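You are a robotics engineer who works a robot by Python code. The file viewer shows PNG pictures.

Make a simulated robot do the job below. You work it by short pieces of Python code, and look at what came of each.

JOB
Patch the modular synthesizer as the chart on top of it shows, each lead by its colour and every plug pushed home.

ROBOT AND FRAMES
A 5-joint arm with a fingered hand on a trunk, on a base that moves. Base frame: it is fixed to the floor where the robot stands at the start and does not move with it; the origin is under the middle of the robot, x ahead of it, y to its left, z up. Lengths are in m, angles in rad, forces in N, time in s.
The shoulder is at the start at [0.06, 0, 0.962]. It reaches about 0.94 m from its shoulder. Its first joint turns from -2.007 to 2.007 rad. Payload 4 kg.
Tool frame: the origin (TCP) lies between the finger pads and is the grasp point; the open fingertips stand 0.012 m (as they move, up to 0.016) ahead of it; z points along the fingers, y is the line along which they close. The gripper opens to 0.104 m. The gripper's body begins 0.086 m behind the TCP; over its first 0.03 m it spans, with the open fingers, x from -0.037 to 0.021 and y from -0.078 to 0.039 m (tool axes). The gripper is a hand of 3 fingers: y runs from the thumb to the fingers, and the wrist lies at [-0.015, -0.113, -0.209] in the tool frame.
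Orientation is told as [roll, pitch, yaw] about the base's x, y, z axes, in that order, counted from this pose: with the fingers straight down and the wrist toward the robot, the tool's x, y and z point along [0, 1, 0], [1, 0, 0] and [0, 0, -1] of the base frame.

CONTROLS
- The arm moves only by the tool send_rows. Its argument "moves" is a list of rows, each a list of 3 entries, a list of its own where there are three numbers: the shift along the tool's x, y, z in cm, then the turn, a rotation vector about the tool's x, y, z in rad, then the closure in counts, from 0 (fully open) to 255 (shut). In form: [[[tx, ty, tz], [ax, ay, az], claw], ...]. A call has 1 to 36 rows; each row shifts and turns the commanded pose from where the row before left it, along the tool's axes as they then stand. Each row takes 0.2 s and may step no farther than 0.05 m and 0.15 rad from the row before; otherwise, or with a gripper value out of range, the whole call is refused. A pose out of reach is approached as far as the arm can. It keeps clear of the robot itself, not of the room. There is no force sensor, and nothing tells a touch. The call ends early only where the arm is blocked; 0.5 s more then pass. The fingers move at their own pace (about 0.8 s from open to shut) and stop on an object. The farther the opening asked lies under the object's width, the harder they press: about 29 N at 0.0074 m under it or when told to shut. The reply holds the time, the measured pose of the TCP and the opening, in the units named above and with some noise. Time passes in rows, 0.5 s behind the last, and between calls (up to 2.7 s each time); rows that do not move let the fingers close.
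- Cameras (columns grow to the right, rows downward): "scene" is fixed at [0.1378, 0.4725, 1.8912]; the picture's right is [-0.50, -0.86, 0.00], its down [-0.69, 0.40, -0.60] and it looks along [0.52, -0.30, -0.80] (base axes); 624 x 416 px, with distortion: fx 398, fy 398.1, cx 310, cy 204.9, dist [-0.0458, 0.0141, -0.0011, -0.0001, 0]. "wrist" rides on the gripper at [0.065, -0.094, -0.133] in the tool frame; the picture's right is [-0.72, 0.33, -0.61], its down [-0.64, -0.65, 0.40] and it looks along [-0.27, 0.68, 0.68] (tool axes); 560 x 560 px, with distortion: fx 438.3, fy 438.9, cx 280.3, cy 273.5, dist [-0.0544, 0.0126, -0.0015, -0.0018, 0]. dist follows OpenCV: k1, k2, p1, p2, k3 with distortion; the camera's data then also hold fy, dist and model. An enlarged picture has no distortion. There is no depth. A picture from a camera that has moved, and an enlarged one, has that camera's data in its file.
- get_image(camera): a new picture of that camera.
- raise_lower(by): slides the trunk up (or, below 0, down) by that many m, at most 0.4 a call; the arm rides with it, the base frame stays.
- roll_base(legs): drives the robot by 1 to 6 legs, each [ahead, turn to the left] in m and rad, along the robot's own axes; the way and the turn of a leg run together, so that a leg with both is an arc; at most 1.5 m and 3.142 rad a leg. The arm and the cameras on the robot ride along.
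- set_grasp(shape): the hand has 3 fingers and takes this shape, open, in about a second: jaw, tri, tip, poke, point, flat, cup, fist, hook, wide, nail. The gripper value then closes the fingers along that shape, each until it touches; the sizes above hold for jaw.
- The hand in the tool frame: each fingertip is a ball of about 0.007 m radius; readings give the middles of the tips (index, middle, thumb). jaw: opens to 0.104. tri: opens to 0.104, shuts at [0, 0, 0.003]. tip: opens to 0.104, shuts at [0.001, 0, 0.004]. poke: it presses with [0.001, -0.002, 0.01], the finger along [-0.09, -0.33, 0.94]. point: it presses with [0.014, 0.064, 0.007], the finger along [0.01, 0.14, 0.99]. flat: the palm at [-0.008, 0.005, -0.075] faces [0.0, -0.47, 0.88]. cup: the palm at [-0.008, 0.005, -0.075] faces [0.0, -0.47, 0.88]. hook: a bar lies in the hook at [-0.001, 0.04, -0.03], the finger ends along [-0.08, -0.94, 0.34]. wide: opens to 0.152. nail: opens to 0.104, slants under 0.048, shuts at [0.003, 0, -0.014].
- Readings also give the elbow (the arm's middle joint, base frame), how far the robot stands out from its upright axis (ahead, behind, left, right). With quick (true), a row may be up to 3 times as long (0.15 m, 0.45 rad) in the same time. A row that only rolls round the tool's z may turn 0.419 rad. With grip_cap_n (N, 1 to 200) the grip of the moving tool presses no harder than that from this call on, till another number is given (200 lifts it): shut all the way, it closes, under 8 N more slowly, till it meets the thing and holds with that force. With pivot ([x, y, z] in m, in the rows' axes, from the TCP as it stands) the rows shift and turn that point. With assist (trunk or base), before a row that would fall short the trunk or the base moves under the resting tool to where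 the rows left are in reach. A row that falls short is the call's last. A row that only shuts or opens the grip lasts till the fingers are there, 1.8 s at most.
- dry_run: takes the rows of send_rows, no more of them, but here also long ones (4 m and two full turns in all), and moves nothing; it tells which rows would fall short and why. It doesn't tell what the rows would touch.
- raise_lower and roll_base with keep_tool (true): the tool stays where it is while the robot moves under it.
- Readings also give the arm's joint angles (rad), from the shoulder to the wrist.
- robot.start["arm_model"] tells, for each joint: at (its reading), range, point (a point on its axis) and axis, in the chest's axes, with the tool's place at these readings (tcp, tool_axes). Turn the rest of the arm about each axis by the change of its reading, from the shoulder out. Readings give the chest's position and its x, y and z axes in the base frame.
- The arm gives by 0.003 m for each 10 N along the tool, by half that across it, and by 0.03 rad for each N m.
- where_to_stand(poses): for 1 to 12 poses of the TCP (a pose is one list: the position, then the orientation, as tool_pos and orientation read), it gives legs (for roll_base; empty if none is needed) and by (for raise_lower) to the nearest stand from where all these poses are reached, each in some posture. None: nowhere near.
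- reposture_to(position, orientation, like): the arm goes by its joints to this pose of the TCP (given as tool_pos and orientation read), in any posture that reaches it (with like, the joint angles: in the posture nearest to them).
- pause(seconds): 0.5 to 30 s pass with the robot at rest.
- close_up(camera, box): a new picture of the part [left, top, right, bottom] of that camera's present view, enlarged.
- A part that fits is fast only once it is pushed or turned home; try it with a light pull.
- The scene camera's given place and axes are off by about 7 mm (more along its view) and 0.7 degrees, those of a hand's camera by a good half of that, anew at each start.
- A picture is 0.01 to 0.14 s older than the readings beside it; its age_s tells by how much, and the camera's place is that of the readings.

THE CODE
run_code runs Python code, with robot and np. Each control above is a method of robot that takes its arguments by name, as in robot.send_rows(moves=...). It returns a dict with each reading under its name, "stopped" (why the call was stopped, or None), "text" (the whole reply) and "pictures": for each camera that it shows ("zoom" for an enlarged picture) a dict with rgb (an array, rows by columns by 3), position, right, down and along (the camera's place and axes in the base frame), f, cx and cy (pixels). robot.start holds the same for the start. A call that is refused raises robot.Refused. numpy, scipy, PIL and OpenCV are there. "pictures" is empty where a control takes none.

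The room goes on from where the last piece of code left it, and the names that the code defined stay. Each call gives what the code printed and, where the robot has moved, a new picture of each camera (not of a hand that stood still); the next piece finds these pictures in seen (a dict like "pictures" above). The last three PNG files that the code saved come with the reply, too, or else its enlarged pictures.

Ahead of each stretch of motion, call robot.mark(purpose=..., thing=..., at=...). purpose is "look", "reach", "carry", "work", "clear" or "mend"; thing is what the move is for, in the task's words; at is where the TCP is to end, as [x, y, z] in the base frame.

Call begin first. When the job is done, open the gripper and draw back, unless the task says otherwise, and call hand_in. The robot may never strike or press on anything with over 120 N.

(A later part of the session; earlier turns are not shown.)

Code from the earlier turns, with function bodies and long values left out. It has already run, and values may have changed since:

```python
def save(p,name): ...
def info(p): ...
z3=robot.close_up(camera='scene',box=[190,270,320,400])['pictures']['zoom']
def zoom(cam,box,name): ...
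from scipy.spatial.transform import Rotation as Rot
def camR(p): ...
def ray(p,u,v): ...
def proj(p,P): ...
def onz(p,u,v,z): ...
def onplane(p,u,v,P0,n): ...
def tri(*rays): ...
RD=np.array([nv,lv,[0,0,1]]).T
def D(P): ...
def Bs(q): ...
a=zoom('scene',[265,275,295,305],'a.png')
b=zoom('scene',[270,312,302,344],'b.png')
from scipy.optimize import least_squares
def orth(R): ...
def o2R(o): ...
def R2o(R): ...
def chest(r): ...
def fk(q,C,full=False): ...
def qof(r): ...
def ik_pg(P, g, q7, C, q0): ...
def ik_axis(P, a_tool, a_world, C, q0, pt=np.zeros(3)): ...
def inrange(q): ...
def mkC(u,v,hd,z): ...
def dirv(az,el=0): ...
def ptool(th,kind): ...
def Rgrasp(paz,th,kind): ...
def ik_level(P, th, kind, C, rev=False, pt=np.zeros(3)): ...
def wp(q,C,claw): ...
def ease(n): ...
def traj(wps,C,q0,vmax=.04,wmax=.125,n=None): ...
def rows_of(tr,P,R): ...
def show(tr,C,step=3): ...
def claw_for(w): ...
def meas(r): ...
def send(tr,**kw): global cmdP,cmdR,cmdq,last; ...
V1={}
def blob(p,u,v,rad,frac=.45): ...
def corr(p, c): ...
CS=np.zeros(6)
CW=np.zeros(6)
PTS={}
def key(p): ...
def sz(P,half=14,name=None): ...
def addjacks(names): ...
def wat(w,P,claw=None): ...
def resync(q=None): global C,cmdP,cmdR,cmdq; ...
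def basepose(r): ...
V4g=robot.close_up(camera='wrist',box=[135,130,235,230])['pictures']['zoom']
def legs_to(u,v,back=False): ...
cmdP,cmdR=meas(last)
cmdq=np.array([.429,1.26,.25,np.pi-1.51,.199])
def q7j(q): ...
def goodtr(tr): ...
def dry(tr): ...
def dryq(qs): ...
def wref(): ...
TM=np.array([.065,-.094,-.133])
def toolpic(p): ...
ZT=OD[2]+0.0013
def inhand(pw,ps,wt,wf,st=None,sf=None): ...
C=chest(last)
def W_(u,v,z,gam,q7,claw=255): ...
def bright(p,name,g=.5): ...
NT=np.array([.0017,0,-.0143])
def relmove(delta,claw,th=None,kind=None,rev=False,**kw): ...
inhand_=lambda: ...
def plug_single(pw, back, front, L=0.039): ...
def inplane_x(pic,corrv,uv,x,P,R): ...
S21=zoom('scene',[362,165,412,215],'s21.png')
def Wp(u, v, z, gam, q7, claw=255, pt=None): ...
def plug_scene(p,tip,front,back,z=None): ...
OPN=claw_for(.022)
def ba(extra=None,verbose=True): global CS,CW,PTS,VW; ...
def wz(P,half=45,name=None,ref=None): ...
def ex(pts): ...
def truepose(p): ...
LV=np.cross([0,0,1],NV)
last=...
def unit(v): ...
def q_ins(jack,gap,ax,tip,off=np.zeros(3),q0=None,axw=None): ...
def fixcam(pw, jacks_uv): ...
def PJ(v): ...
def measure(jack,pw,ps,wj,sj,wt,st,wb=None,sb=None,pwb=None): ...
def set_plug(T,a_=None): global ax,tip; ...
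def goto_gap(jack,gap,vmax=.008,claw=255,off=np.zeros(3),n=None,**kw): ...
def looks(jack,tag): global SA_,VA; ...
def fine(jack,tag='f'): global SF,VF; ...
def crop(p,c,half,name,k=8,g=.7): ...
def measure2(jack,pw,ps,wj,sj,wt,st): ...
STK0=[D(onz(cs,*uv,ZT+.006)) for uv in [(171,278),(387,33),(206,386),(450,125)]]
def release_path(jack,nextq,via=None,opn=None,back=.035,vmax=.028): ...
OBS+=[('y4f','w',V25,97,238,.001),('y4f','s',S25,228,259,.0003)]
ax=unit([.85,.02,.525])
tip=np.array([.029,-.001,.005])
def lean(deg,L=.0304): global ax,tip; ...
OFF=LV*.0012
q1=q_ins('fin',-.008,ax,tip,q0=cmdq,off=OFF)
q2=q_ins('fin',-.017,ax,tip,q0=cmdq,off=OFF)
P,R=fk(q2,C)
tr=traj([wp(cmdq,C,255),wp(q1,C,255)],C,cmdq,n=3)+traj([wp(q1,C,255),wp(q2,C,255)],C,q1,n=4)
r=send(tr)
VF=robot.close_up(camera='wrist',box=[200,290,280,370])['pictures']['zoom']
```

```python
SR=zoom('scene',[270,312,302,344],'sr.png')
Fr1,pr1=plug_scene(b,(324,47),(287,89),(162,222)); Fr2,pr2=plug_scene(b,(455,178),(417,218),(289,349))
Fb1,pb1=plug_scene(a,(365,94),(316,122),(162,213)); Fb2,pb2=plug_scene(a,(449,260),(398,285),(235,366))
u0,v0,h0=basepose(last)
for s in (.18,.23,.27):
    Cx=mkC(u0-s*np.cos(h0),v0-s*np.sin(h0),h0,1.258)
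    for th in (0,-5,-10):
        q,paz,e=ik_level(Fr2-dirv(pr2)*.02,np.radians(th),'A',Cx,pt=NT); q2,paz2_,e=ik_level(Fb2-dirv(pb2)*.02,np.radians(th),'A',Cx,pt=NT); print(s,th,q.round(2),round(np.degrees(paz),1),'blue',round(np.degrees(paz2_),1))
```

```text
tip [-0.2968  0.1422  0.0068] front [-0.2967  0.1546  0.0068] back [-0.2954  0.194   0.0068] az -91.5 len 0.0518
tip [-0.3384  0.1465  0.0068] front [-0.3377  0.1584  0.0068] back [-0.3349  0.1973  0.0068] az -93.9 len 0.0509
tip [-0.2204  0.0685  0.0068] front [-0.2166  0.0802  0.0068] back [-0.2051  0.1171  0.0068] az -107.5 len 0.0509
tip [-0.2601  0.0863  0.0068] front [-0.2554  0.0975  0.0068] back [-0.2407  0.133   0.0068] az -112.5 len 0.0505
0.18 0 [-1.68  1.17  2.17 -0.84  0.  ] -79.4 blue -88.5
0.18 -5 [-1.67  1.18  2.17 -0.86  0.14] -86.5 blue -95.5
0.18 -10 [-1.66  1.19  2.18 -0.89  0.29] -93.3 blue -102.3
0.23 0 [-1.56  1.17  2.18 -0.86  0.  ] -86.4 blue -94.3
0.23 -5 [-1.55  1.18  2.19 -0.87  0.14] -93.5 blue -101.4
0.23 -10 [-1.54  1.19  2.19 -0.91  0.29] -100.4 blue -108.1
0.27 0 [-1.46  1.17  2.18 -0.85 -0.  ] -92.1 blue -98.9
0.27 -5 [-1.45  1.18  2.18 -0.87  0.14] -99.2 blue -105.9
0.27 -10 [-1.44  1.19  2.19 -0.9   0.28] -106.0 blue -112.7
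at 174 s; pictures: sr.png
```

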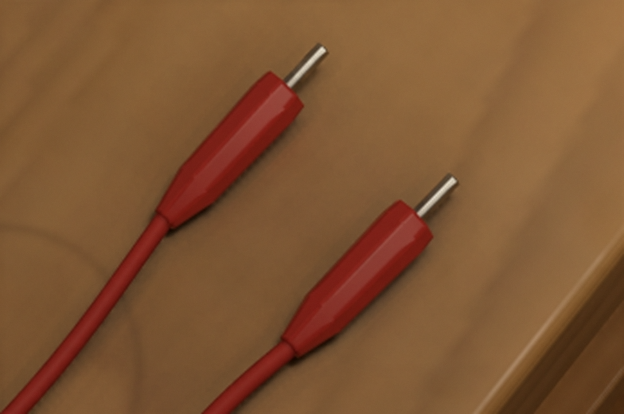

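```python
def release_path(jack,wps,gap=-.012,off=np.zeros(3),back=.035,vmax=.032):
    qn=q_ins(jack,gap,ax,tip,q0=cmdq,off=off); P,R=fk(qn,C)
    tr=[(P,R,255,qn),(P,R,claw_for(.024),qn)]
    w0=wp(qn,C,claw_for(.024)); w1=wat(w0,P-R[:,2]*back)
    return tr+traj([w0,w1]+wps,C,qn,vmax=vmax,wmax=.125)
OPN2=claw_for(.019)
Gr=Fr2-dirv(pr2)*.019
gd=D(Gr)+np.array([.017,-.23,0])
tr=release_path('fin',[Wp(-.16,-.15,.16,33,1.1,OPN),Wp(gd[0],gd[1],.10,37,.14,OPN2)],gap=-.0125,off=OFF); print(len(tr)); show(tr,C,2)
robot.mark(purpose='clear',thing='yellow plug in FILTER IN',at=[float(x) for x in tr[6][0]])
if dry(tr) and goodtr(tr):
    r=send(tr[:2])
    robot.mark(purpose='reach',thing='plug of the red lead',at=[float(x) for x in Gr])
    r=send(tr[2:]); print(r['fingertips'])
    SO=zoom('scene',[240,165,360,265],'so.png')
```

```text
23
tcp [-0.0068 -0.1472  0.0741] wrist [-0.1302 -0.1623  0.2776] cam [-0.0226 -0.1716  0.247 ] q [-1.39  1.27  1.17  0.28  1.9 ] 255
tcp [-0.0104 -0.1512  0.0786] wrist [-0.1339 -0.1655  0.2821] cam [-0.0263 -0.1755  0.2515] q [-1.38  1.25  1.2   0.27  1.9 ] 196
tcp [-0.0363 -0.1663  0.104 ] wrist [-0.1604 -0.1776  0.3074] cam [-0.0529 -0.1894  0.277 ] q [-1.35  1.13  1.37  0.21  1.89] 196
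tcp [-0.0786 -0.1644  0.1283] wrist [-0.2069 -0.1782  0.3289] cam [-0.0979 -0.173   0.3024] q [-1.34  0.99  1.61  0.07  1.67] 197
tcp [-0.1106 -0.1581  0.1402] wrist [-0.2414 -0.1745  0.339 ] cam [-0.1347 -0.1503  0.3137] q [-1.33  0.9   1.77 -0.05  1.43] 198
tcp [-0.1418 -0.149   0.1466] wrist [-0.2729 -0.1673  0.3449] cam [-0.1724 -0.1253  0.3176] q [-1.34  0.84  1.9  -0.16  1.2 ] 200
tcp [-0.177  -0.1355  0.1465] wrist [-0.3058 -0.1555  0.3463] cam [-0.2153 -0.0978  0.3135] q [-1.35  0.79  2.02 -0.26  0.98] 201
tcp [-0.2127 -0.1191  0.1402] wrist [-0.3384 -0.1405  0.3418] cam [-0.2608 -0.07    0.3016] q [-1.38  0.76  2.13 -0.37  0.77] 203
tcp [-0.2474 -0.1007  0.1284] wrist [-0.3697 -0.1232  0.3319] cam [-0.3073 -0.0437  0.283 ] q [-1.42  0.76  2.23 -0.48  0.56] 204
tcp [-0.2805 -0.0804  0.1118] wrist [-0.3993 -0.1045  0.3172] cam [-0.3537 -0.0198  0.2592] q [-1.47  0.79  2.31 -0.6   0.37] 206
tcp [-0.3078 -0.0617  0.0942] wrist [-0.4233 -0.0875  0.3013] cam [-0.3929 -0.0018  0.2354] q [-1.53  0.84  2.36 -0.7   0.21] 207
tcp [-0.3195 -0.0531  0.0856] wrist [-0.4335 -0.0799  0.2933] cam [-0.4098  0.0053  0.2241] q [-1.55  0.86  2.37 -0.74  0.14] 208
every row is in reach
stopped None t 175.0 tcp [-0.0066 -0.1482  0.0759] err mm [ 0.2 -1.   1.8] rot [-0.003 -0.004 -0.   ] open 0.0245
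stopped None t 179.6 tcp [-0.3202 -0.0515  0.087 ] err mm [-0.7  1.6  1.4] rot [ 0.002  0.    -0.001] open 0.0194
[[0.0019, 0.0165, -0.0135], [-0.0092, -0.0039, -0.0466], [0.003, -0.0187, -0.0147]]
at 180 s; pictures: scene, wrist, so.png
```

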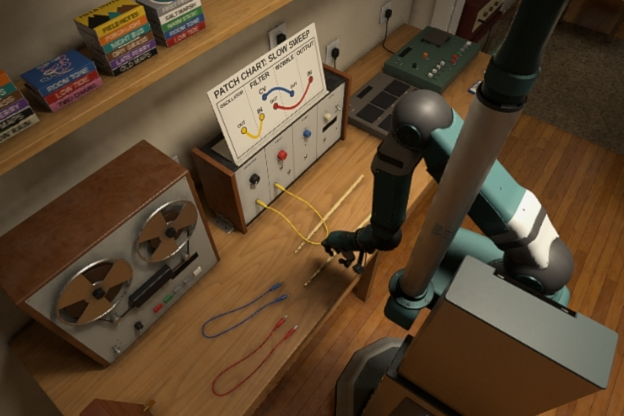

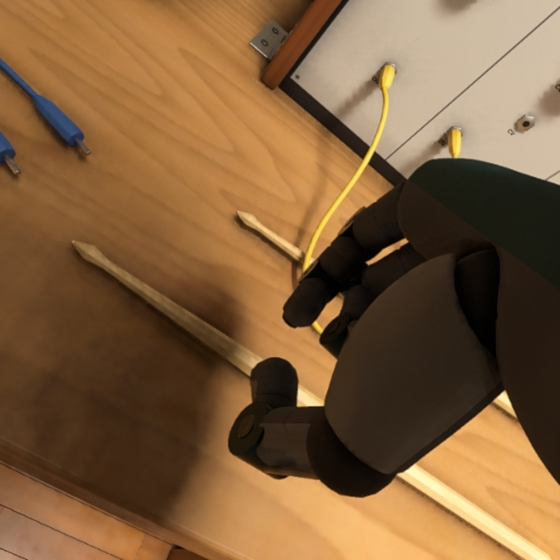

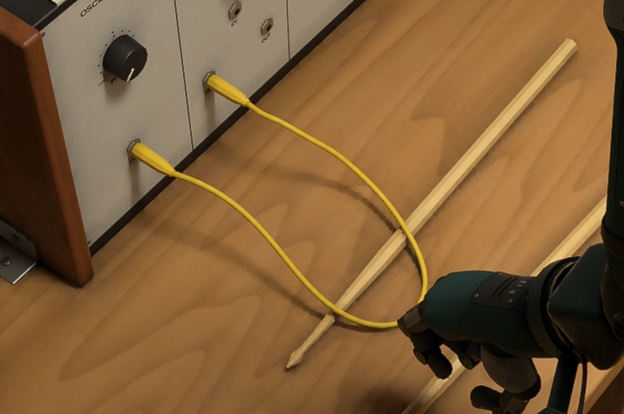

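```python
q_keep=cmdq.copy()
last=robot.roll_base(legs=[[-.23,0]]); print(last['text'].split('\n')[-1],basepose(last),D(last['tool_pos']))
resync(q_keep); print(D(cmdP))
V30=wz(Gr,80); bright(V30,'v30.png',.6); S30=sz(Gr+[0,0,.04],26,'s30.png')
```

```text
chest axes: [[0.4247, -0.9053, 0.0007], [0.9053, 0.4247, -0.0002], [-0.0001, 0.0007, 1.0]] (np.float64(-0.7403119755962464), np.float64(0.19548703530770775), np.float64(-1.4980400389023327)) [-0.3367  0.1783  0.0866]
[-0.3357  0.1791  0.0867]
at 182 s; pictures: scene, wrist, v30.png, s30.png
```

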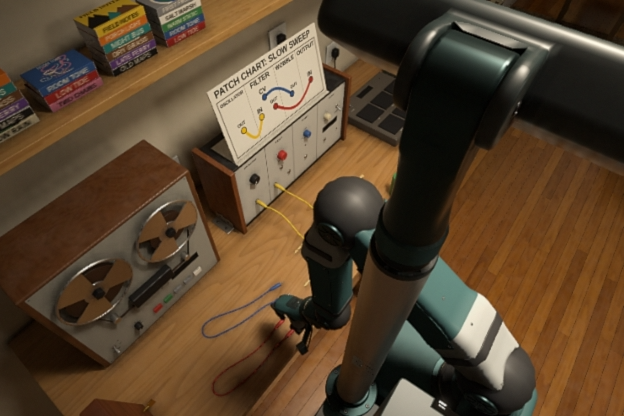

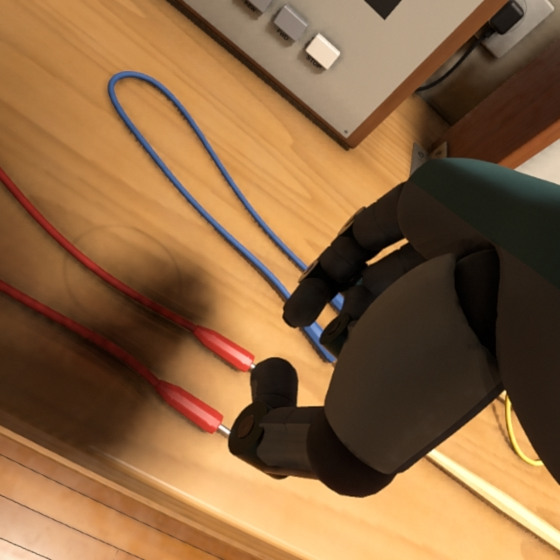

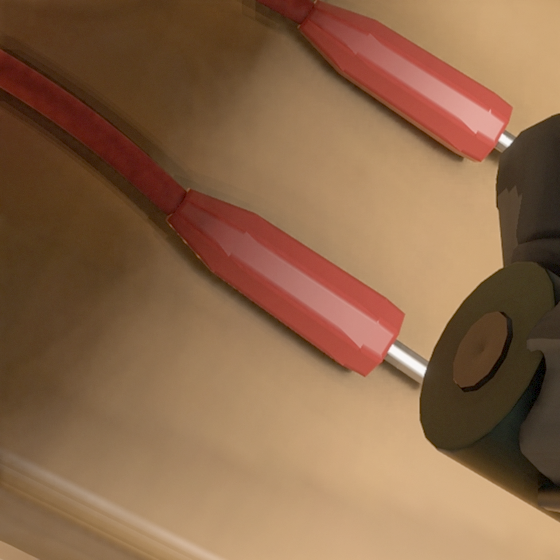

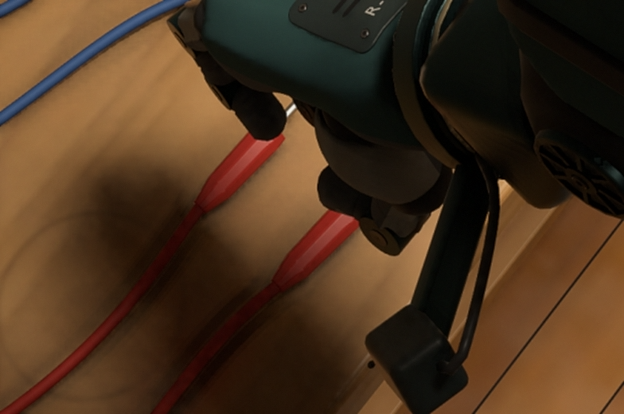

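```python
OBS+=[('r2f','w',V30,384,345,.001),('r2f','s',b,417,218,.0003),('r2b','w',V30,178,204,.001),('r2b','s',b,289,349,.0003),('r1f','w',V30,496,134,.001),('r1f','s',b,287,89,.0003),('r1b','w',V30,308,12,.0015),('r1b','s',b,162,222,.0003)]
ba(ex,verbose=False); print([D(PTS[n]) for n in ('r2f','r2b','r1f','r1b')],VW[key(V30)])
pv=unit(PTS['r2f']-PTS['r2b']); Gr=PTS['r2f']-pv*.019; Gr[2]=ZT+.0058
P,R=truepose(V30); TH=np.radians(-5)
NTo=np.array([.0024,-.001,-.0141])
delta=Gr-R[:,1]*.0008-(P+R@NTo); print(RD.T@delta)
tr=relmove(delta,OPN2,TH,'A',False,vmax=.018)
print(np.degrees(np.arctan2(*(RD.T@pv)[[1,0]])),np.degrees(np.arctan2(*(RD.T@-tr[-1][1][:,0])[[1,0]])))
if dry(tr):
    r=send(tr); print(r['fingertips'])
    V26=robot.close_up(camera='wrist',box=[190,250,390,450])['pictures']['zoom']; bright(V26,'v26.png',.55); S26=sz(Gr,14); bright(S26,'s26.png',.55)
```

```text
cost 21.8 CS [ 0.0005 -0.0016  0.002   0.007  -0.0021 -0.0065] CW [-0.0019  0.0023  0.0037  0.0017  0.0084 -0.005 ] sdW [0.0006 0.0007 0.0011 0.0019 0.0018 0.0019]
big []
[array([-0.3378,  0.1584,  0.0067]), array([-0.3351,  0.197 ,  0.0067]), array([-0.2964,  0.1544,  0.0071]), array([-0.2956,  0.1936,  0.0067])] [-0.0002 -0.0001  0.     -0.0002 -0.0003  0.0003]
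[ 0.001  -0.0021 -0.0944]
-93.89505470247693 -93.72561419240891
every row is in reach
stopped None t 183.5 tcp [-0.336   0.1759 -0.0072] err mm [-1.4 -1.1  0.5] rot [-0.001  0.002  0.001] open 0.0188
[[0.0035, 0.0157, -0.0138], [-0.0092, -0.0039, -0.0466], [0.0024, -0.0168, -0.0153]]
at 183 s; pictures: scene, wrist, v26.png, s26.png
```

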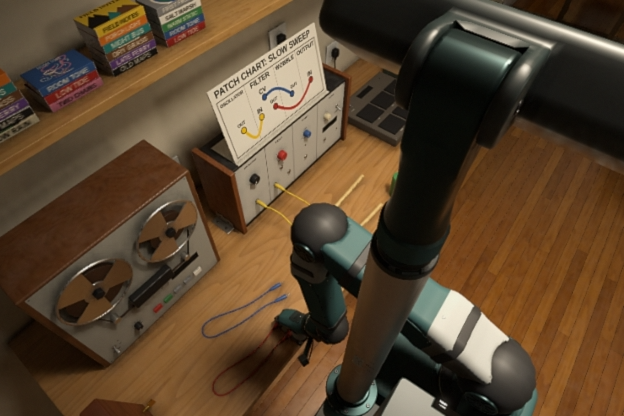

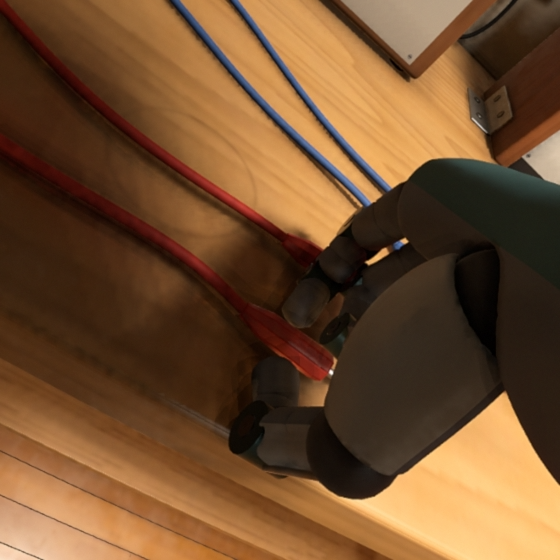

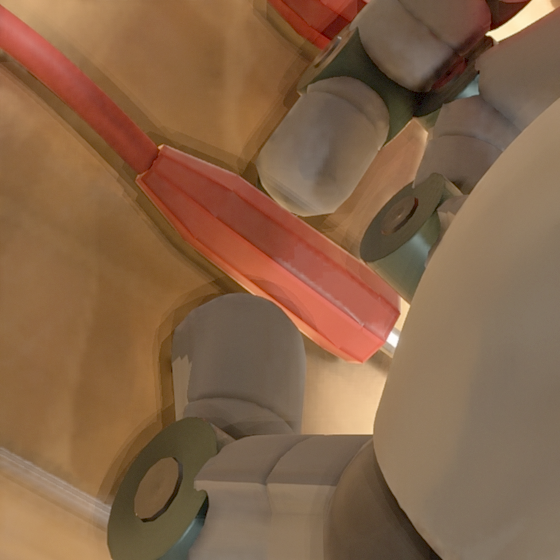

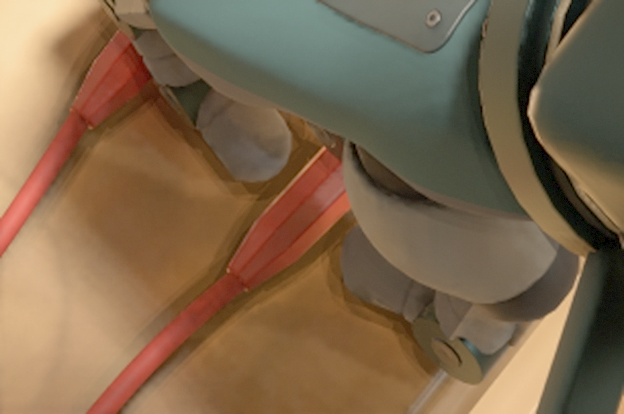

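```python
tr=relmove(np.array([0,0,-.0015]),OPN2,TH,'A',False,n=1)
tr+=[(tr[-1][0],tr[-1][1],255,tr[-1][3])]*2
r=send(tr,grip_cap_n=5); print(r['fingertips'])
V27=robot.close_up(camera='wrist',box=[190,250,390,450])['pictures']['zoom']; bright(V27,'v27.png',.55)
gd=D(cmdP+cmdR@NT)
w0=wp(cmdq,C,255)
tr=[(cmdP,cmdR,255,cmdq)]*2+traj([w0,wat(w0,w0[:3]+[0,0,.02])],C,cmdq,n=3)
tr+=traj([wat(w0,w0[:3]+[0,0,.02]),Wp(-.325,.19,.15,42,0),Wp(-.305,.20,.42,45,-.45),Wp(-.295,.19,.66,45,-.8)],C,tr[-1][3],vmax=.032,wmax=.1); print(len(tr)); show(tr,C,4)
robot.mark(purpose='carry',thing='red lead, to lay it before its jacks',at=[float(x) for x in Bs([-.085,-.47,.02])])
ok=dry(tr) and goodtr(tr)
```

```text
stopped None t 184.5 tcp [-0.3352  0.176  -0.0091] err mm [-0.6 -1.   0.1] rot [-0.004  0.006  0.004] open 0.0121
[[0.0032, 0.0107, -0.0147], [-0.0087, -0.0046, -0.0479], [0.0024, -0.0139, -0.0159]]
29
tcp [-0.3347  0.177  -0.0092] wrist [-0.45    0.1512  0.1979] cam [-0.425   0.2362  0.129 ] q [-1.55  1.18  2.18 -0.88  0.15] 255
tcp [-0.3347  0.177   0.0108] wrist [-0.45    0.1512  0.2179] cam [-0.425   0.2362  0.149 ] q [-1.55  1.12  2.23 -0.86  0.15] 255
tcp [-0.3278  0.1849  0.0863] wrist [-0.4532  0.1581  0.2874] cam [-0.4315  0.2418  0.2158] q [-1.57  0.89  2.37 -0.82  0.06] 255
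tcp [-0.3175  0.1919  0.2077] wrist [-0.45    0.1668  0.4043] cam [-0.4367  0.2449  0.3248] q [-1.6   0.46  2.49 -0.57 -0.11] 255
tcp [-0.3068  0.1956  0.3291] wrist [-0.4436  0.1747  0.5234] cam [-0.4396  0.2422  0.4338] q [-1.63  0.08  2.46 -0.18 -0.32] 255
tcp [-0.2986  0.194   0.4508] wrist [-0.4373  0.1789  0.6443] cam [-0.4403  0.2337  0.5463] q [-1.64 -0.17  2.29  0.23 -0.52] 255
tcp [-0.2923  0.1887  0.5726] wrist [-0.4329  0.18    0.765 ] cam [-0.4402  0.2214  0.6609] q [-1.64 -0.25  2.02  0.59 -0.7 ] 255
tcp [-0.2893  0.1833  0.6486] wrist [-0.4314  0.1789  0.84  ] cam [-0.4403  0.212   0.7331] q [-1.63 -0.25  1.8   0.8  -0.8 ] 255
every row is in reach
at 184 s; pictures: scene, wrist, v27.png
```

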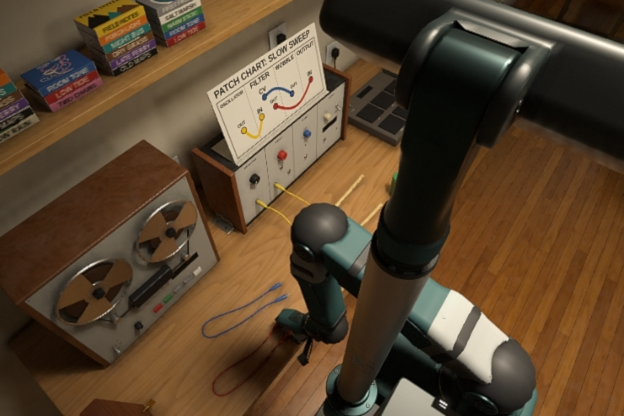

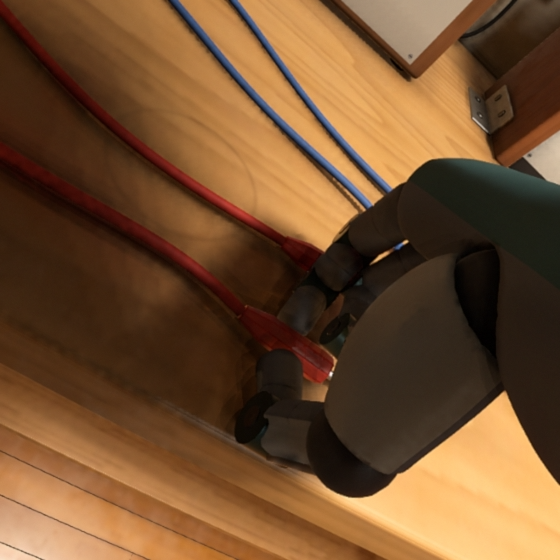

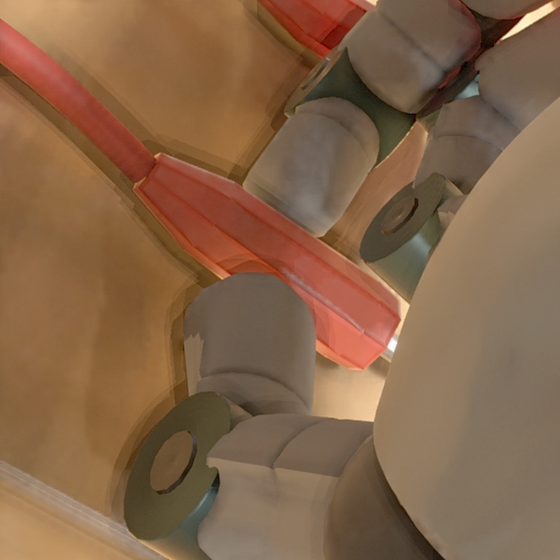

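```python
tr_rest=tr[5:]
r=send([tr[0]]+tr[:5],grip_cap_n=10); print(r['fingertips'])
V28=robot.close_up(camera='wrist',box=[200,260,380,440])['pictures']['zoom']; bright(V28,'v28.png',.55)
```

```text
stopped None t 186.1 tcp [-0.3358  0.176   0.0099] err mm [-1.1 -1.  -0.9] rot [0.002 0.005 0.001] open 0.0068
[[0.0029, 0.0095, -0.014], [-0.008, -0.0028, -0.0583], [0.002, -0.012, -0.0156]]
at 186 s; pictures: scene, wrist, v28.png
```

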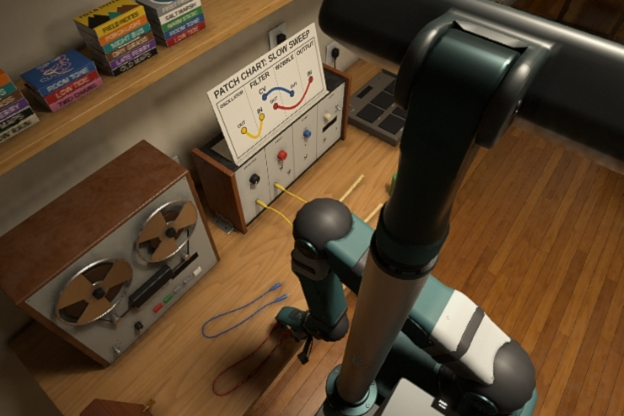

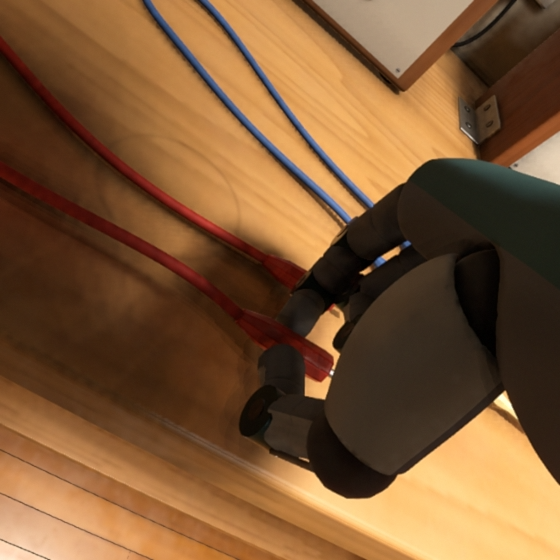

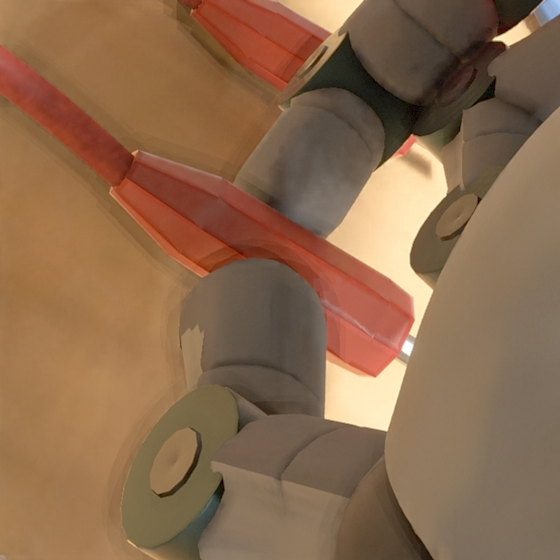

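```python
if dry(tr_rest):
    r=send(tr_rest); print(r['fingertips'],r['joint angles'])
    V28=robot.close_up(camera='wrist',box=[200,260,380,440])['pictures']['zoom']; bright(V28,'v28.png',.55)
```

```text
every row is in reach
stopped None t 191.3 tcp [-0.289   0.1809  0.6474] err mm [ 0.3 -2.4 -1.2] rot [ 0.001  0.006 -0.001] open 0.0062
[[0.0029, 0.0095, -0.014], [-0.0089, -0.0026, -0.0588], [0.0023, -0.0111, -0.0163]] [-1.635, -0.243, 0.0, 1.798, 0.0, 0.806, -0.798]
at 192 s; pictures: scene, wrist, v28.png
```

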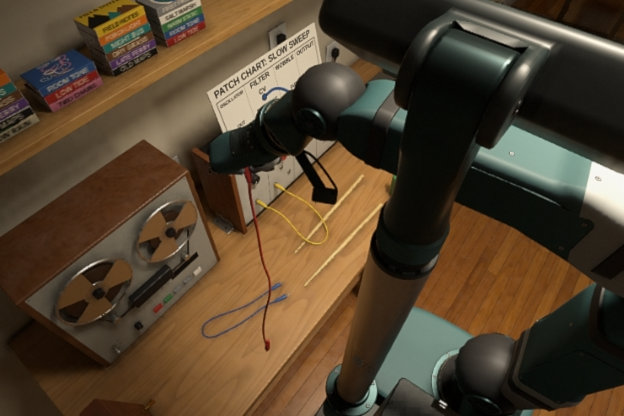

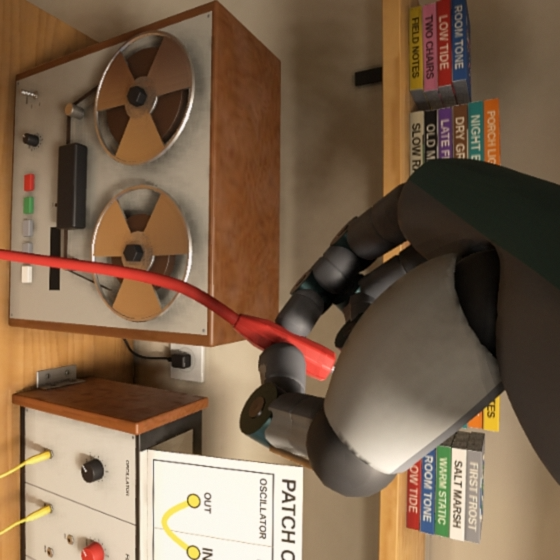

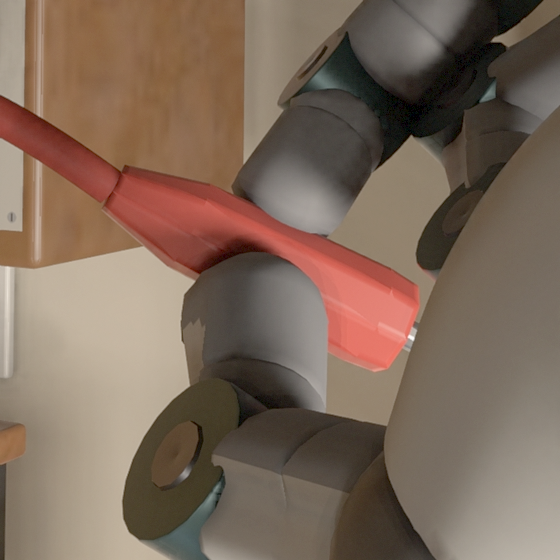

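```python
q_keep=cmdq.copy()
last=robot.roll_base(legs=[[.30,0]]); print(last['text'].split('\n')[-1],basepose(last),D(last['tool_pos']),last['opening'])
resync(q_keep); print(D(cmdP+cmdR@NT))
pts=[(375,185),(355,213),(330,243),(290,272),(240,302),(200,335),(181,365),(183,388),(202,398),(235,383),(280,347),(325,303),(365,255),(390,228),(406,216)]
Q=np.array([onz(corr(z3,CS),u,v,ZT+.002) for u,v in pts]); print('red cord',np.linalg.norm(np.diff(Q,axis=0),axis=1).sum())
pts=[(358,65),(335,82),(300,103),(250,127),(200,145),(165,162),(149,187),(153,207),(175,212),(215,197),(270,167),(315,135),(345,113),(375,99)]
Q=np.array([onz(corr(z3,CS),u,v,ZT+.002) for u,v in pts]); print('blue cord',np.linalg.norm(np.diff(Q,axis=0),axis=1).sum())
S31=zoom('scene',[240,60,420,280],'s31.png')
```

```text
chest axes: [[0.4215, -0.9068, -0.0006], [0.9068, 0.4215, -0.0002], [0.0004, -0.0005, 1.0]] (np.float64(-0.7185304714527949), np.float64(-0.10726577818417181), np.float64(-1.5050400389023328)) [-0.2668 -0.1224  0.6472] 0.0065
[-0.274  -0.1156  0.659 ]
red cord 0.4699870510310126
blue cord 0.4595022925854018
at 198 s; pictures: scene, wrist, s31.png
```

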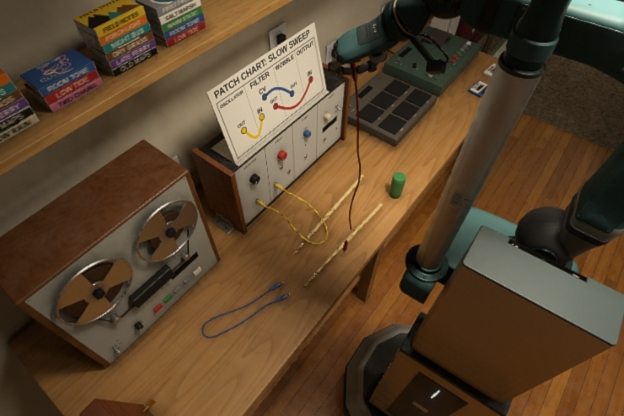

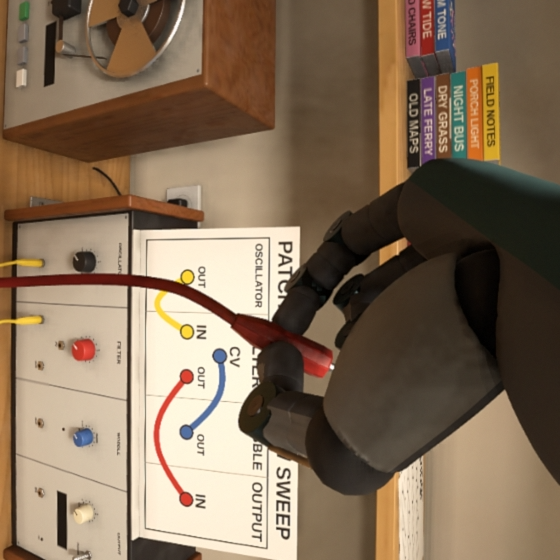

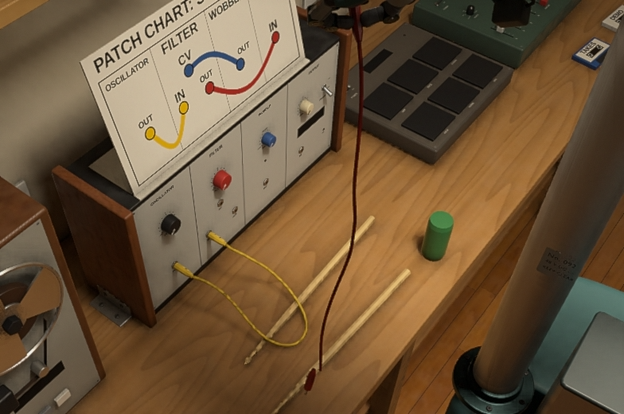

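```python
w0=wp(cmdq,C,255)
A1=Wp(-.06,-.272,.555,42,-.8)
tr=traj([w0,Wp(-.165,-.20,.635,44,-.8),A1],C,cmdq,vmax=.021,wmax=.08); n1=len(tr)
tr+=traj([A1,Wp(-.063,-.275,.525,42,-.8),Wp(-.13,-.34,.485,37,-.85),Wp(-.232,-.435,.372,27,-1.0)],C,tr[-1][3],vmax=.025,wmax=.08)
print(n1,len(tr)); show(tr,C,4)
if len(tr)<=36 and dry(tr) and goodtr(tr):
    r=send(tr); print(r['fingertips'])
    S22=zoom('scene',[265,100,425,235],'s22.png')
```

```text
17 33
tcp [-0.2647 -0.1253  0.6475] wrist [-0.4067 -0.1284  0.839 ] cam [-0.4153 -0.0951  0.7321] q [-1.63 -0.24  1.79  0.8  -0.8 ] 255
tcp [-0.2125 -0.1679  0.6398] wrist [-0.3528 -0.1571  0.8323] cam [-0.3588 -0.1232  0.7255] q [-1.53 -0.09  1.67  0.78 -0.8 ] 255
tcp [-0.1486 -0.2166  0.6184] wrist [-0.2849 -0.1935  0.8128] cam [-0.2892 -0.1591  0.706 ] q [-1.44  0.11  1.5   0.76 -0.8 ] 255
tcp [-0.09   -0.2581  0.577 ] wrist [-0.2211 -0.2273  0.7738] cam [-0.2253 -0.1924  0.6672] q [-1.38  0.32  1.35  0.73 -0.8 ] 255
tcp [-0.057  -0.2799  0.5433] wrist [-0.1846 -0.2461  0.742 ] cam [-0.1893 -0.2109  0.6355] q [-1.35  0.44  1.25  0.72 -0.8 ] 255
tcp [-0.0775 -0.2997  0.4962] wrist [-0.2003 -0.2618  0.6971] cam [-0.2061 -0.2268  0.5906] q [-1.32  0.42  1.42  0.59 -0.81] 255
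tcp [-0.1436 -0.3619  0.4615] wrist [-0.2433 -0.3133  0.6727] cam [-0.2567 -0.2788  0.5667] q [-1.2   0.34  1.59  0.58 -0.87] 255
tcp [-0.2014 -0.4147  0.4034] wrist [-0.2766 -0.3602  0.6231] cam [-0.299  -0.3256  0.5187] q [-1.09  0.35  1.73  0.53 -0.94] 255
tcp [-0.2337 -0.4433  0.3604] wrist [-0.2933 -0.3879  0.5845] cam [-0.322  -0.3528  0.4819] q [-1.02  0.39  1.79  0.49 -1.  ] 255
every row is in reach
stopped None t 208.0 tcp [-0.2349 -0.442   0.36  ] err mm [-1.2  1.3 -0.4] rot [ 0.004  0.006 -0.001] open 0.0065
[[0.0042, 0.0087, -0.0135], [-0.0089, -0.0026, -0.0588], [0.0029, -0.0115, -0.0146]]
at 208 s; pictures: scene, wrist, s22.png
```

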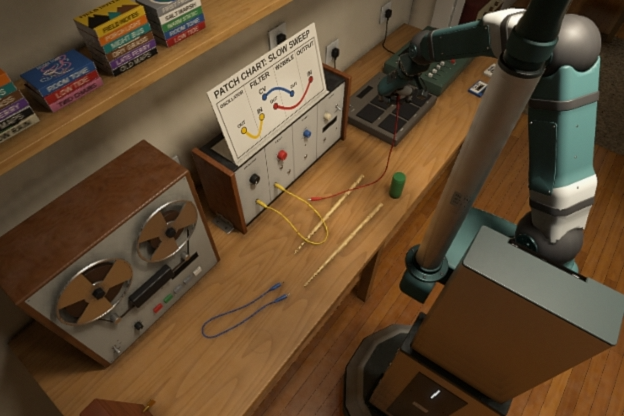

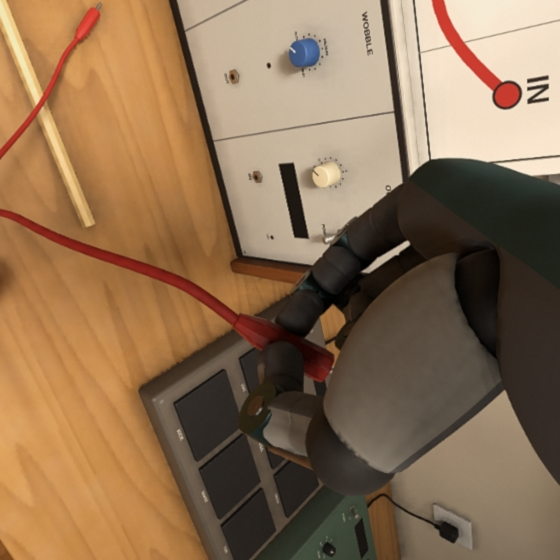

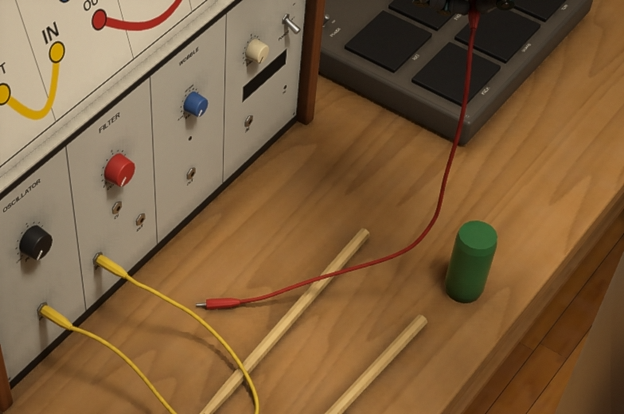

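```python
Sz=zoom('scene',[300,185,336,209],'sz.png')
F3,paz3=plug_scene(S22,(196,306),(207,305),(241,303))
# yellow strand from FILTER IN: cord and its shadow in the scene picture
cs=corr(SO,CS)
for uv,sh in [((250,105),None),((290,127),(262,165)),((335,155),(315,182)),((375,190),(370,205)),((405,232),None)]:
    print([D(onz(cs,*uv,ZT+h))[:2].round(3) for h in (.02,.04,.06,.08)])
Sa=zoom('scene',[265,165,385,255],'sa.png')
```

```text
tip [-0.078  -0.216   0.0068] front [-0.0867 -0.225   0.0068] back [-0.1148 -0.2516  0.0068] az 44.0 len 0.0512
[array([ 0.001, -0.191]), array([-0.01 , -0.179]), array([-0.022, -0.167]), array([-0.034, -0.155])]
[array([-0.04 , -0.194]), array([-0.051, -0.182]), array([-0.062, -0.17 ]), array([-0.073, -0.159])]
[array([-0.088, -0.195]), array([-0.098, -0.183]), array([-0.108, -0.171]), array([-0.118, -0.16 ])]
[array([-0.136, -0.188]), array([-0.145, -0.176]), array([-0.154, -0.164]), array([-0.163, -0.153])]
[array([-0.18 , -0.171]), array([-0.188, -0.159]), array([-0.196, -0.148]), array([-0.204, -0.137])]
at 208 s; pictures: sz.png, sa.png
```

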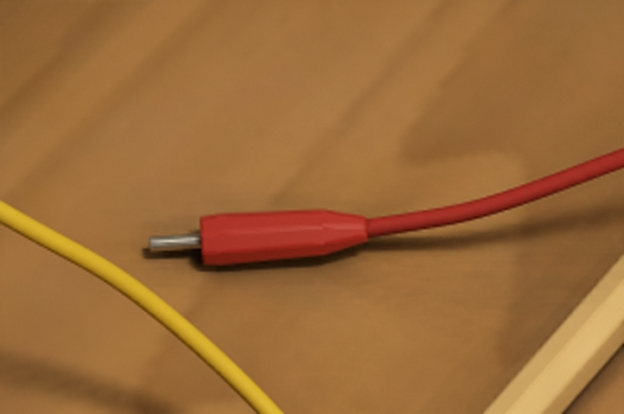

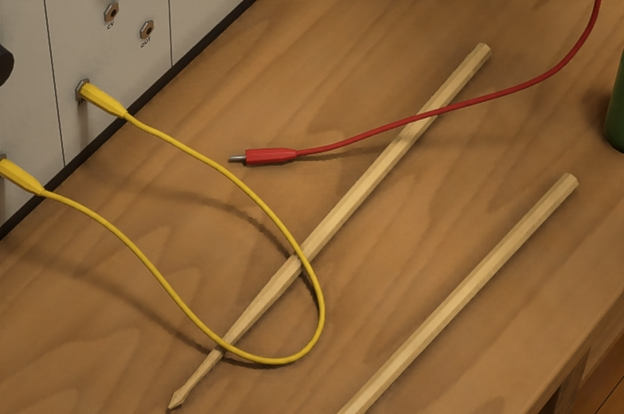

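```python
w0=wp(cmdq,C,255)
tr=traj([w0,Wp(-.255,-.50,.245,20,-1.45),Wp(-.205,-.52,.12,15,-1.95),Wp(-.12,-.475,.05,12,-2.3),Wp(-.09,-.46,.032,11,-2.35)],C,cmdq,vmax=.03,wmax=.11); print(len(tr)); show(tr,C)
P,R=tr[-1][:2]
for n,t in dict(idxDIP=[.002,.034,-.0205],midPIP=[-.009,.032,-.031],idxPIP=[.002,.048,-.042],flange=[-.055,-.059,-.137]).items(): print(n,D(P+R@np.array(t)))
if dry(tr) and goodtr(tr):
    r=send(tr); print(r['fingertips'])
    S23=zoom('scene',[290,125,420,225],'s23.png')
```

```text
19
tcp [-0.2353 -0.4474  0.3552] wrist [-0.2934 -0.3916  0.5797] cam [-0.3233 -0.3571  0.4771] q [-1.01  0.4   1.79  0.49 -1.02] 255
tcp [-0.2492 -0.4856  0.3029] wrist [-0.2939 -0.4261  0.5295] cam [-0.3356 -0.3993  0.4288] q [-0.95  0.52  1.76  0.45 -1.2 ] 255
tcp [-0.2548 -0.5103  0.2226] wrist [-0.2876 -0.4481  0.4505] cam [-0.3454 -0.4389  0.3547] q [-0.92  0.71  1.71  0.38 -1.5 ] 255
tcp [-0.2242 -0.5219  0.1462] wrist [-0.2547 -0.4581  0.374 ] cam [-0.3205 -0.4725  0.2842] q [-0.94  0.94  1.54  0.38 -1.8 ] 255
tcp [-0.1791 -0.5251  0.0846] wrist [-0.2121 -0.4616  0.3121] cam [-0.2763 -0.4999  0.2284] q [-0.97  1.16  1.28  0.46 -2.08] 255
tcp [-0.1189 -0.4864  0.0436] wrist [-0.1588 -0.4275  0.2712] cam [-0.2127 -0.4856  0.1917] q [-1.06  1.34  1.02  0.56 -2.29] 255
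tcp [-0.0833 -0.4681  0.0222] wrist [-0.1238 -0.4128  0.2506] cam [-0.1732 -0.4764  0.1725] q [-1.11  1.5   0.75  0.7  -2.35] 255
idxDIP [-0.0988 -0.4328  0.0126]
midPIP [-0.0921 -0.4235  0.0229]
idxPIP [-0.1091 -0.4099  0.018 ]
flange [-0.0713 -0.4041  0.1672]
every row is in reach
stopped None t 212.2 tcp [-0.0869 -0.4649  0.0215] err mm [-3.6  3.2 -0.7] rot [-0.003  0.005 -0.001] open 0.0065
[[0.0042, 0.0087, -0.0135], [-0.0089, -0.0026, -0.0588], [0.0029, -0.0115, -0.0146]]
at 212 s; pictures: scene, wrist, s23.png
```

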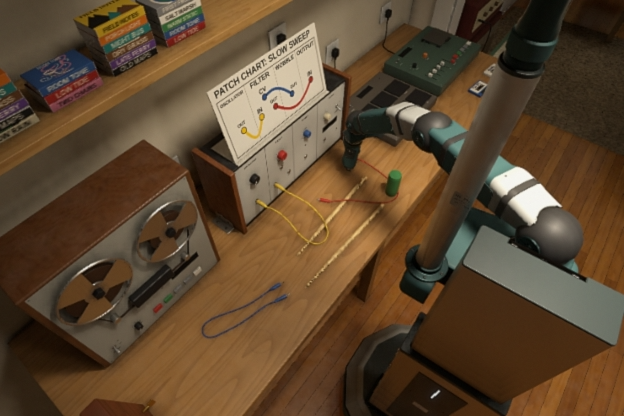

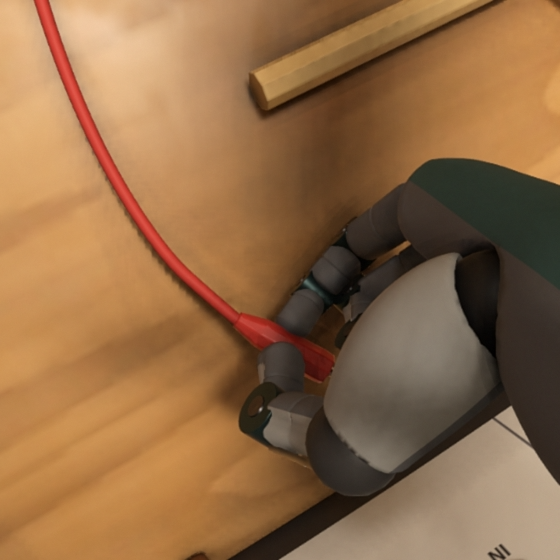

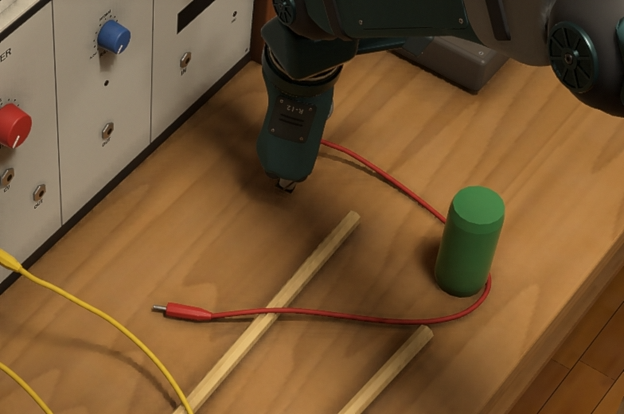

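```python
GN=zoom('scene',[378,165,412,201],'gn.png'); print(info(GN)); print(last['joint angles'],cmdq,D(fk(qof(last),chest(last))[0]),D(cmdP),chest(last)[0],C[0])
save(S21,'s21old.png'); save(V4g,'v4g.png')
```

```text
{'position': array([0.1378, 0.4725, 1.8912]), 'right': array([-0.5043, -0.8636,  0.    ]), 'down': array([-0.6915,  0.4038, -0.599 ]), 'along': array([ 0.5173, -0.3021, -0.8007]), 'f': 4569.0, 'cx': -666.4, 'cy': 458.5, 'age_s': 0.099}
[-1.108, 1.496, 0.0, 0.766, 0.0, 0.695, -2.347] [-1.1074  1.4989  0.7525  0.6982 -2.35  ] [-0.0866 -0.4652  0.0203] [-0.0833 -0.4681  0.0222] [ 0.2373 -0.0708  1.2583] [ 0.2377 -0.0721  1.2577]
at 212 s; pictures: gn.png, s21old.png, v4g.png
```

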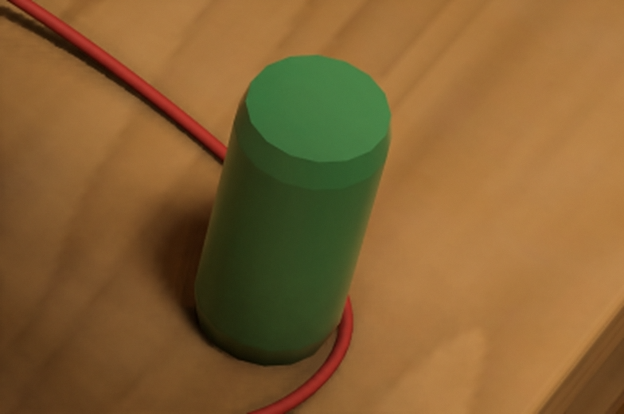

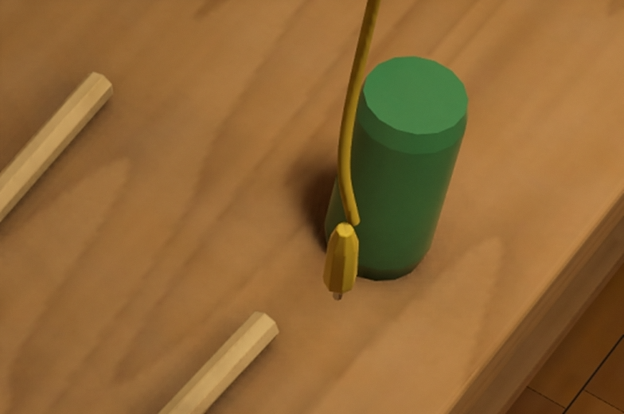

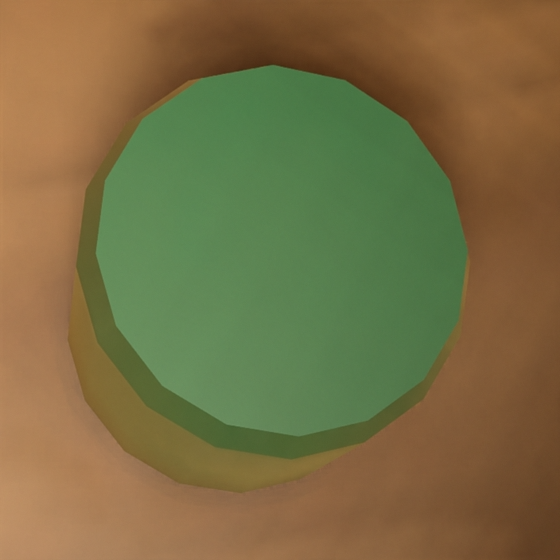

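```python
def phase(p,c,verts,z):
    X=np.array([D(onz(corr(p,c),u,v,z)) for u,v in verts])[:,:2]
    def f(x):
        d=X-x[:2]; an=np.arctan2(d[:,1],d[:,0]); return np.r_[(np.linalg.norm(d,axis=1)-x[2]),x[2]*(((an-x[3])+np.pi/16)%(np.pi/8)-np.pi/16)]
    best=min((least_squares(f,[*X.mean(0),.021,p0]) for p0 in (0,.1,.2,.3)),key=lambda s:s.cost)
    print(best.x[:3],'phase deg',round(np.degrees(best.x[3])%22.5,1),'rms',np.sqrt(2*best.cost/len(X)).round(5)); return best.x
zt=PTS['gtop'][2]; print(D(PTS['gtop']))
G_orig=phase(V1['g'],CW,[(57,182),(66,145),(90,103),(133,66),(190,45),(235,44),(275,57),(306,85),(321,120),(317,163),(295,210),(252,248),(195,270),(140,273),(95,257),(66,222)],zt)
G_park=phase(V4g,CW,[(273,65),(346,80),(407,121),(450,181),(468,257),(458,328),(423,386),(369,421),(298,436),(227,424),(162,385),(116,325),(96,253),(104,181),(139,120),(197,79)],zt)
cf=crop(GN,(319,108),90,'cf.png',4,1.0)
cs=corr(S23,CS); Sa=zoom('scene',[285,165,400,295],'sa.png')
```

```text
[-0.0554 -0.1759  0.0962]
[-0.0559 -0.1762  0.0208] phase deg 14.9 rms 0.00064
[-0.2982 -0.435   0.0209] phase deg 9.8 rms 0.00034
crop origin 229 18 k 4
at 212 s; pictures: cf.png, sa.png
```

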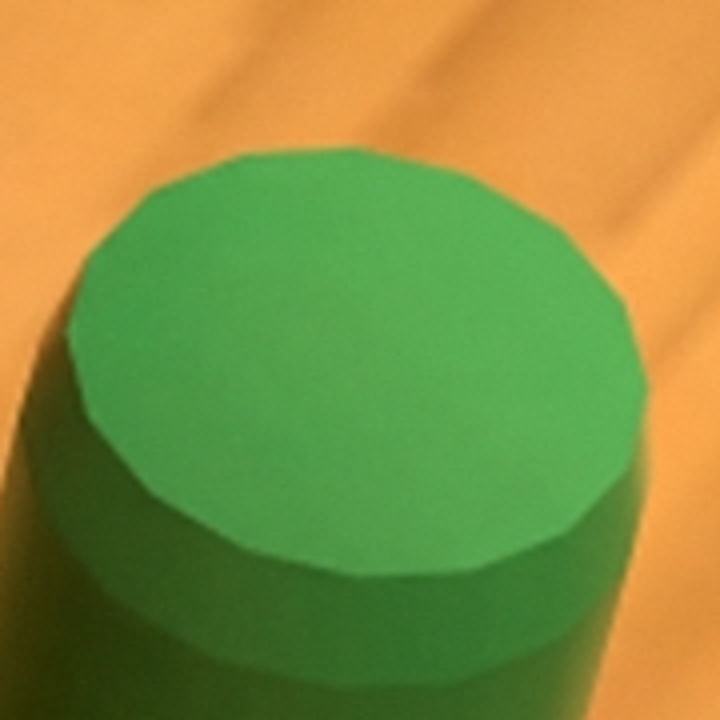

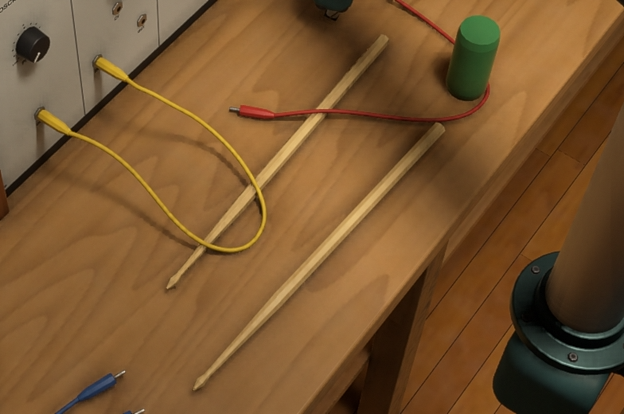

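```python
G_now=phase(GN,CS,[cf(*uv) for uv in [(68,328),(86,262),(150,194),(242,156),(356,148),(468,174),(562,230),(625,302),(648,388),(630,467),(570,530),(478,569),(362,575),(248,548),(152,492),(88,414)]],zt)
cs=corr(Sa,CS)
now=[D(onz(cs,*uv,ZT+.006)) for uv in [(168,288),(384,39),(196,388),(439,128)]]
for x,y in zip(now,STK0): print(x,(x-y).round(3))
F3,paz3=plug_scene(S23,(153,309),(167,310),(212,316))
cs=corr(S23,CS); print([D(onz(cs,*uv,ZT+.002))[:2].round(3) for uv in [(260,312),(350,316),(420,322),(470,310),(490,280),(445,220),(380,172),(325,143)]])
```

```text
[-0.2825 -0.4322  0.0209] phase deg 9.8 rms 0.00034
[-0.1942 -0.0253  0.0073] [-0.017  0.     0.   ]
[-0.1753 -0.4283  0.0073] [-0.016 -0.002  0.   ]
[-0.2833  0.0396  0.0073] [-0.005 -0.002  0.   ]
[-0.2931 -0.3604  0.0073] [-0.006  0.     0.   ]
tip [-0.1027 -0.237   0.0068] front [-0.1125 -0.2436  0.0068] back [-0.1455 -0.2624  0.0068] az 30.6 len 0.0498
[array([-0.173, -0.294]), array([-0.234, -0.338]), array([-0.283, -0.37 ]), array([-0.308, -0.407]), array([-0.304, -0.445]), array([-0.238, -0.479]), array([-0.162, -0.49 ]), array([-0.103, -0.489])]
at 212 s; pictures: none, as the robot has not moved
```

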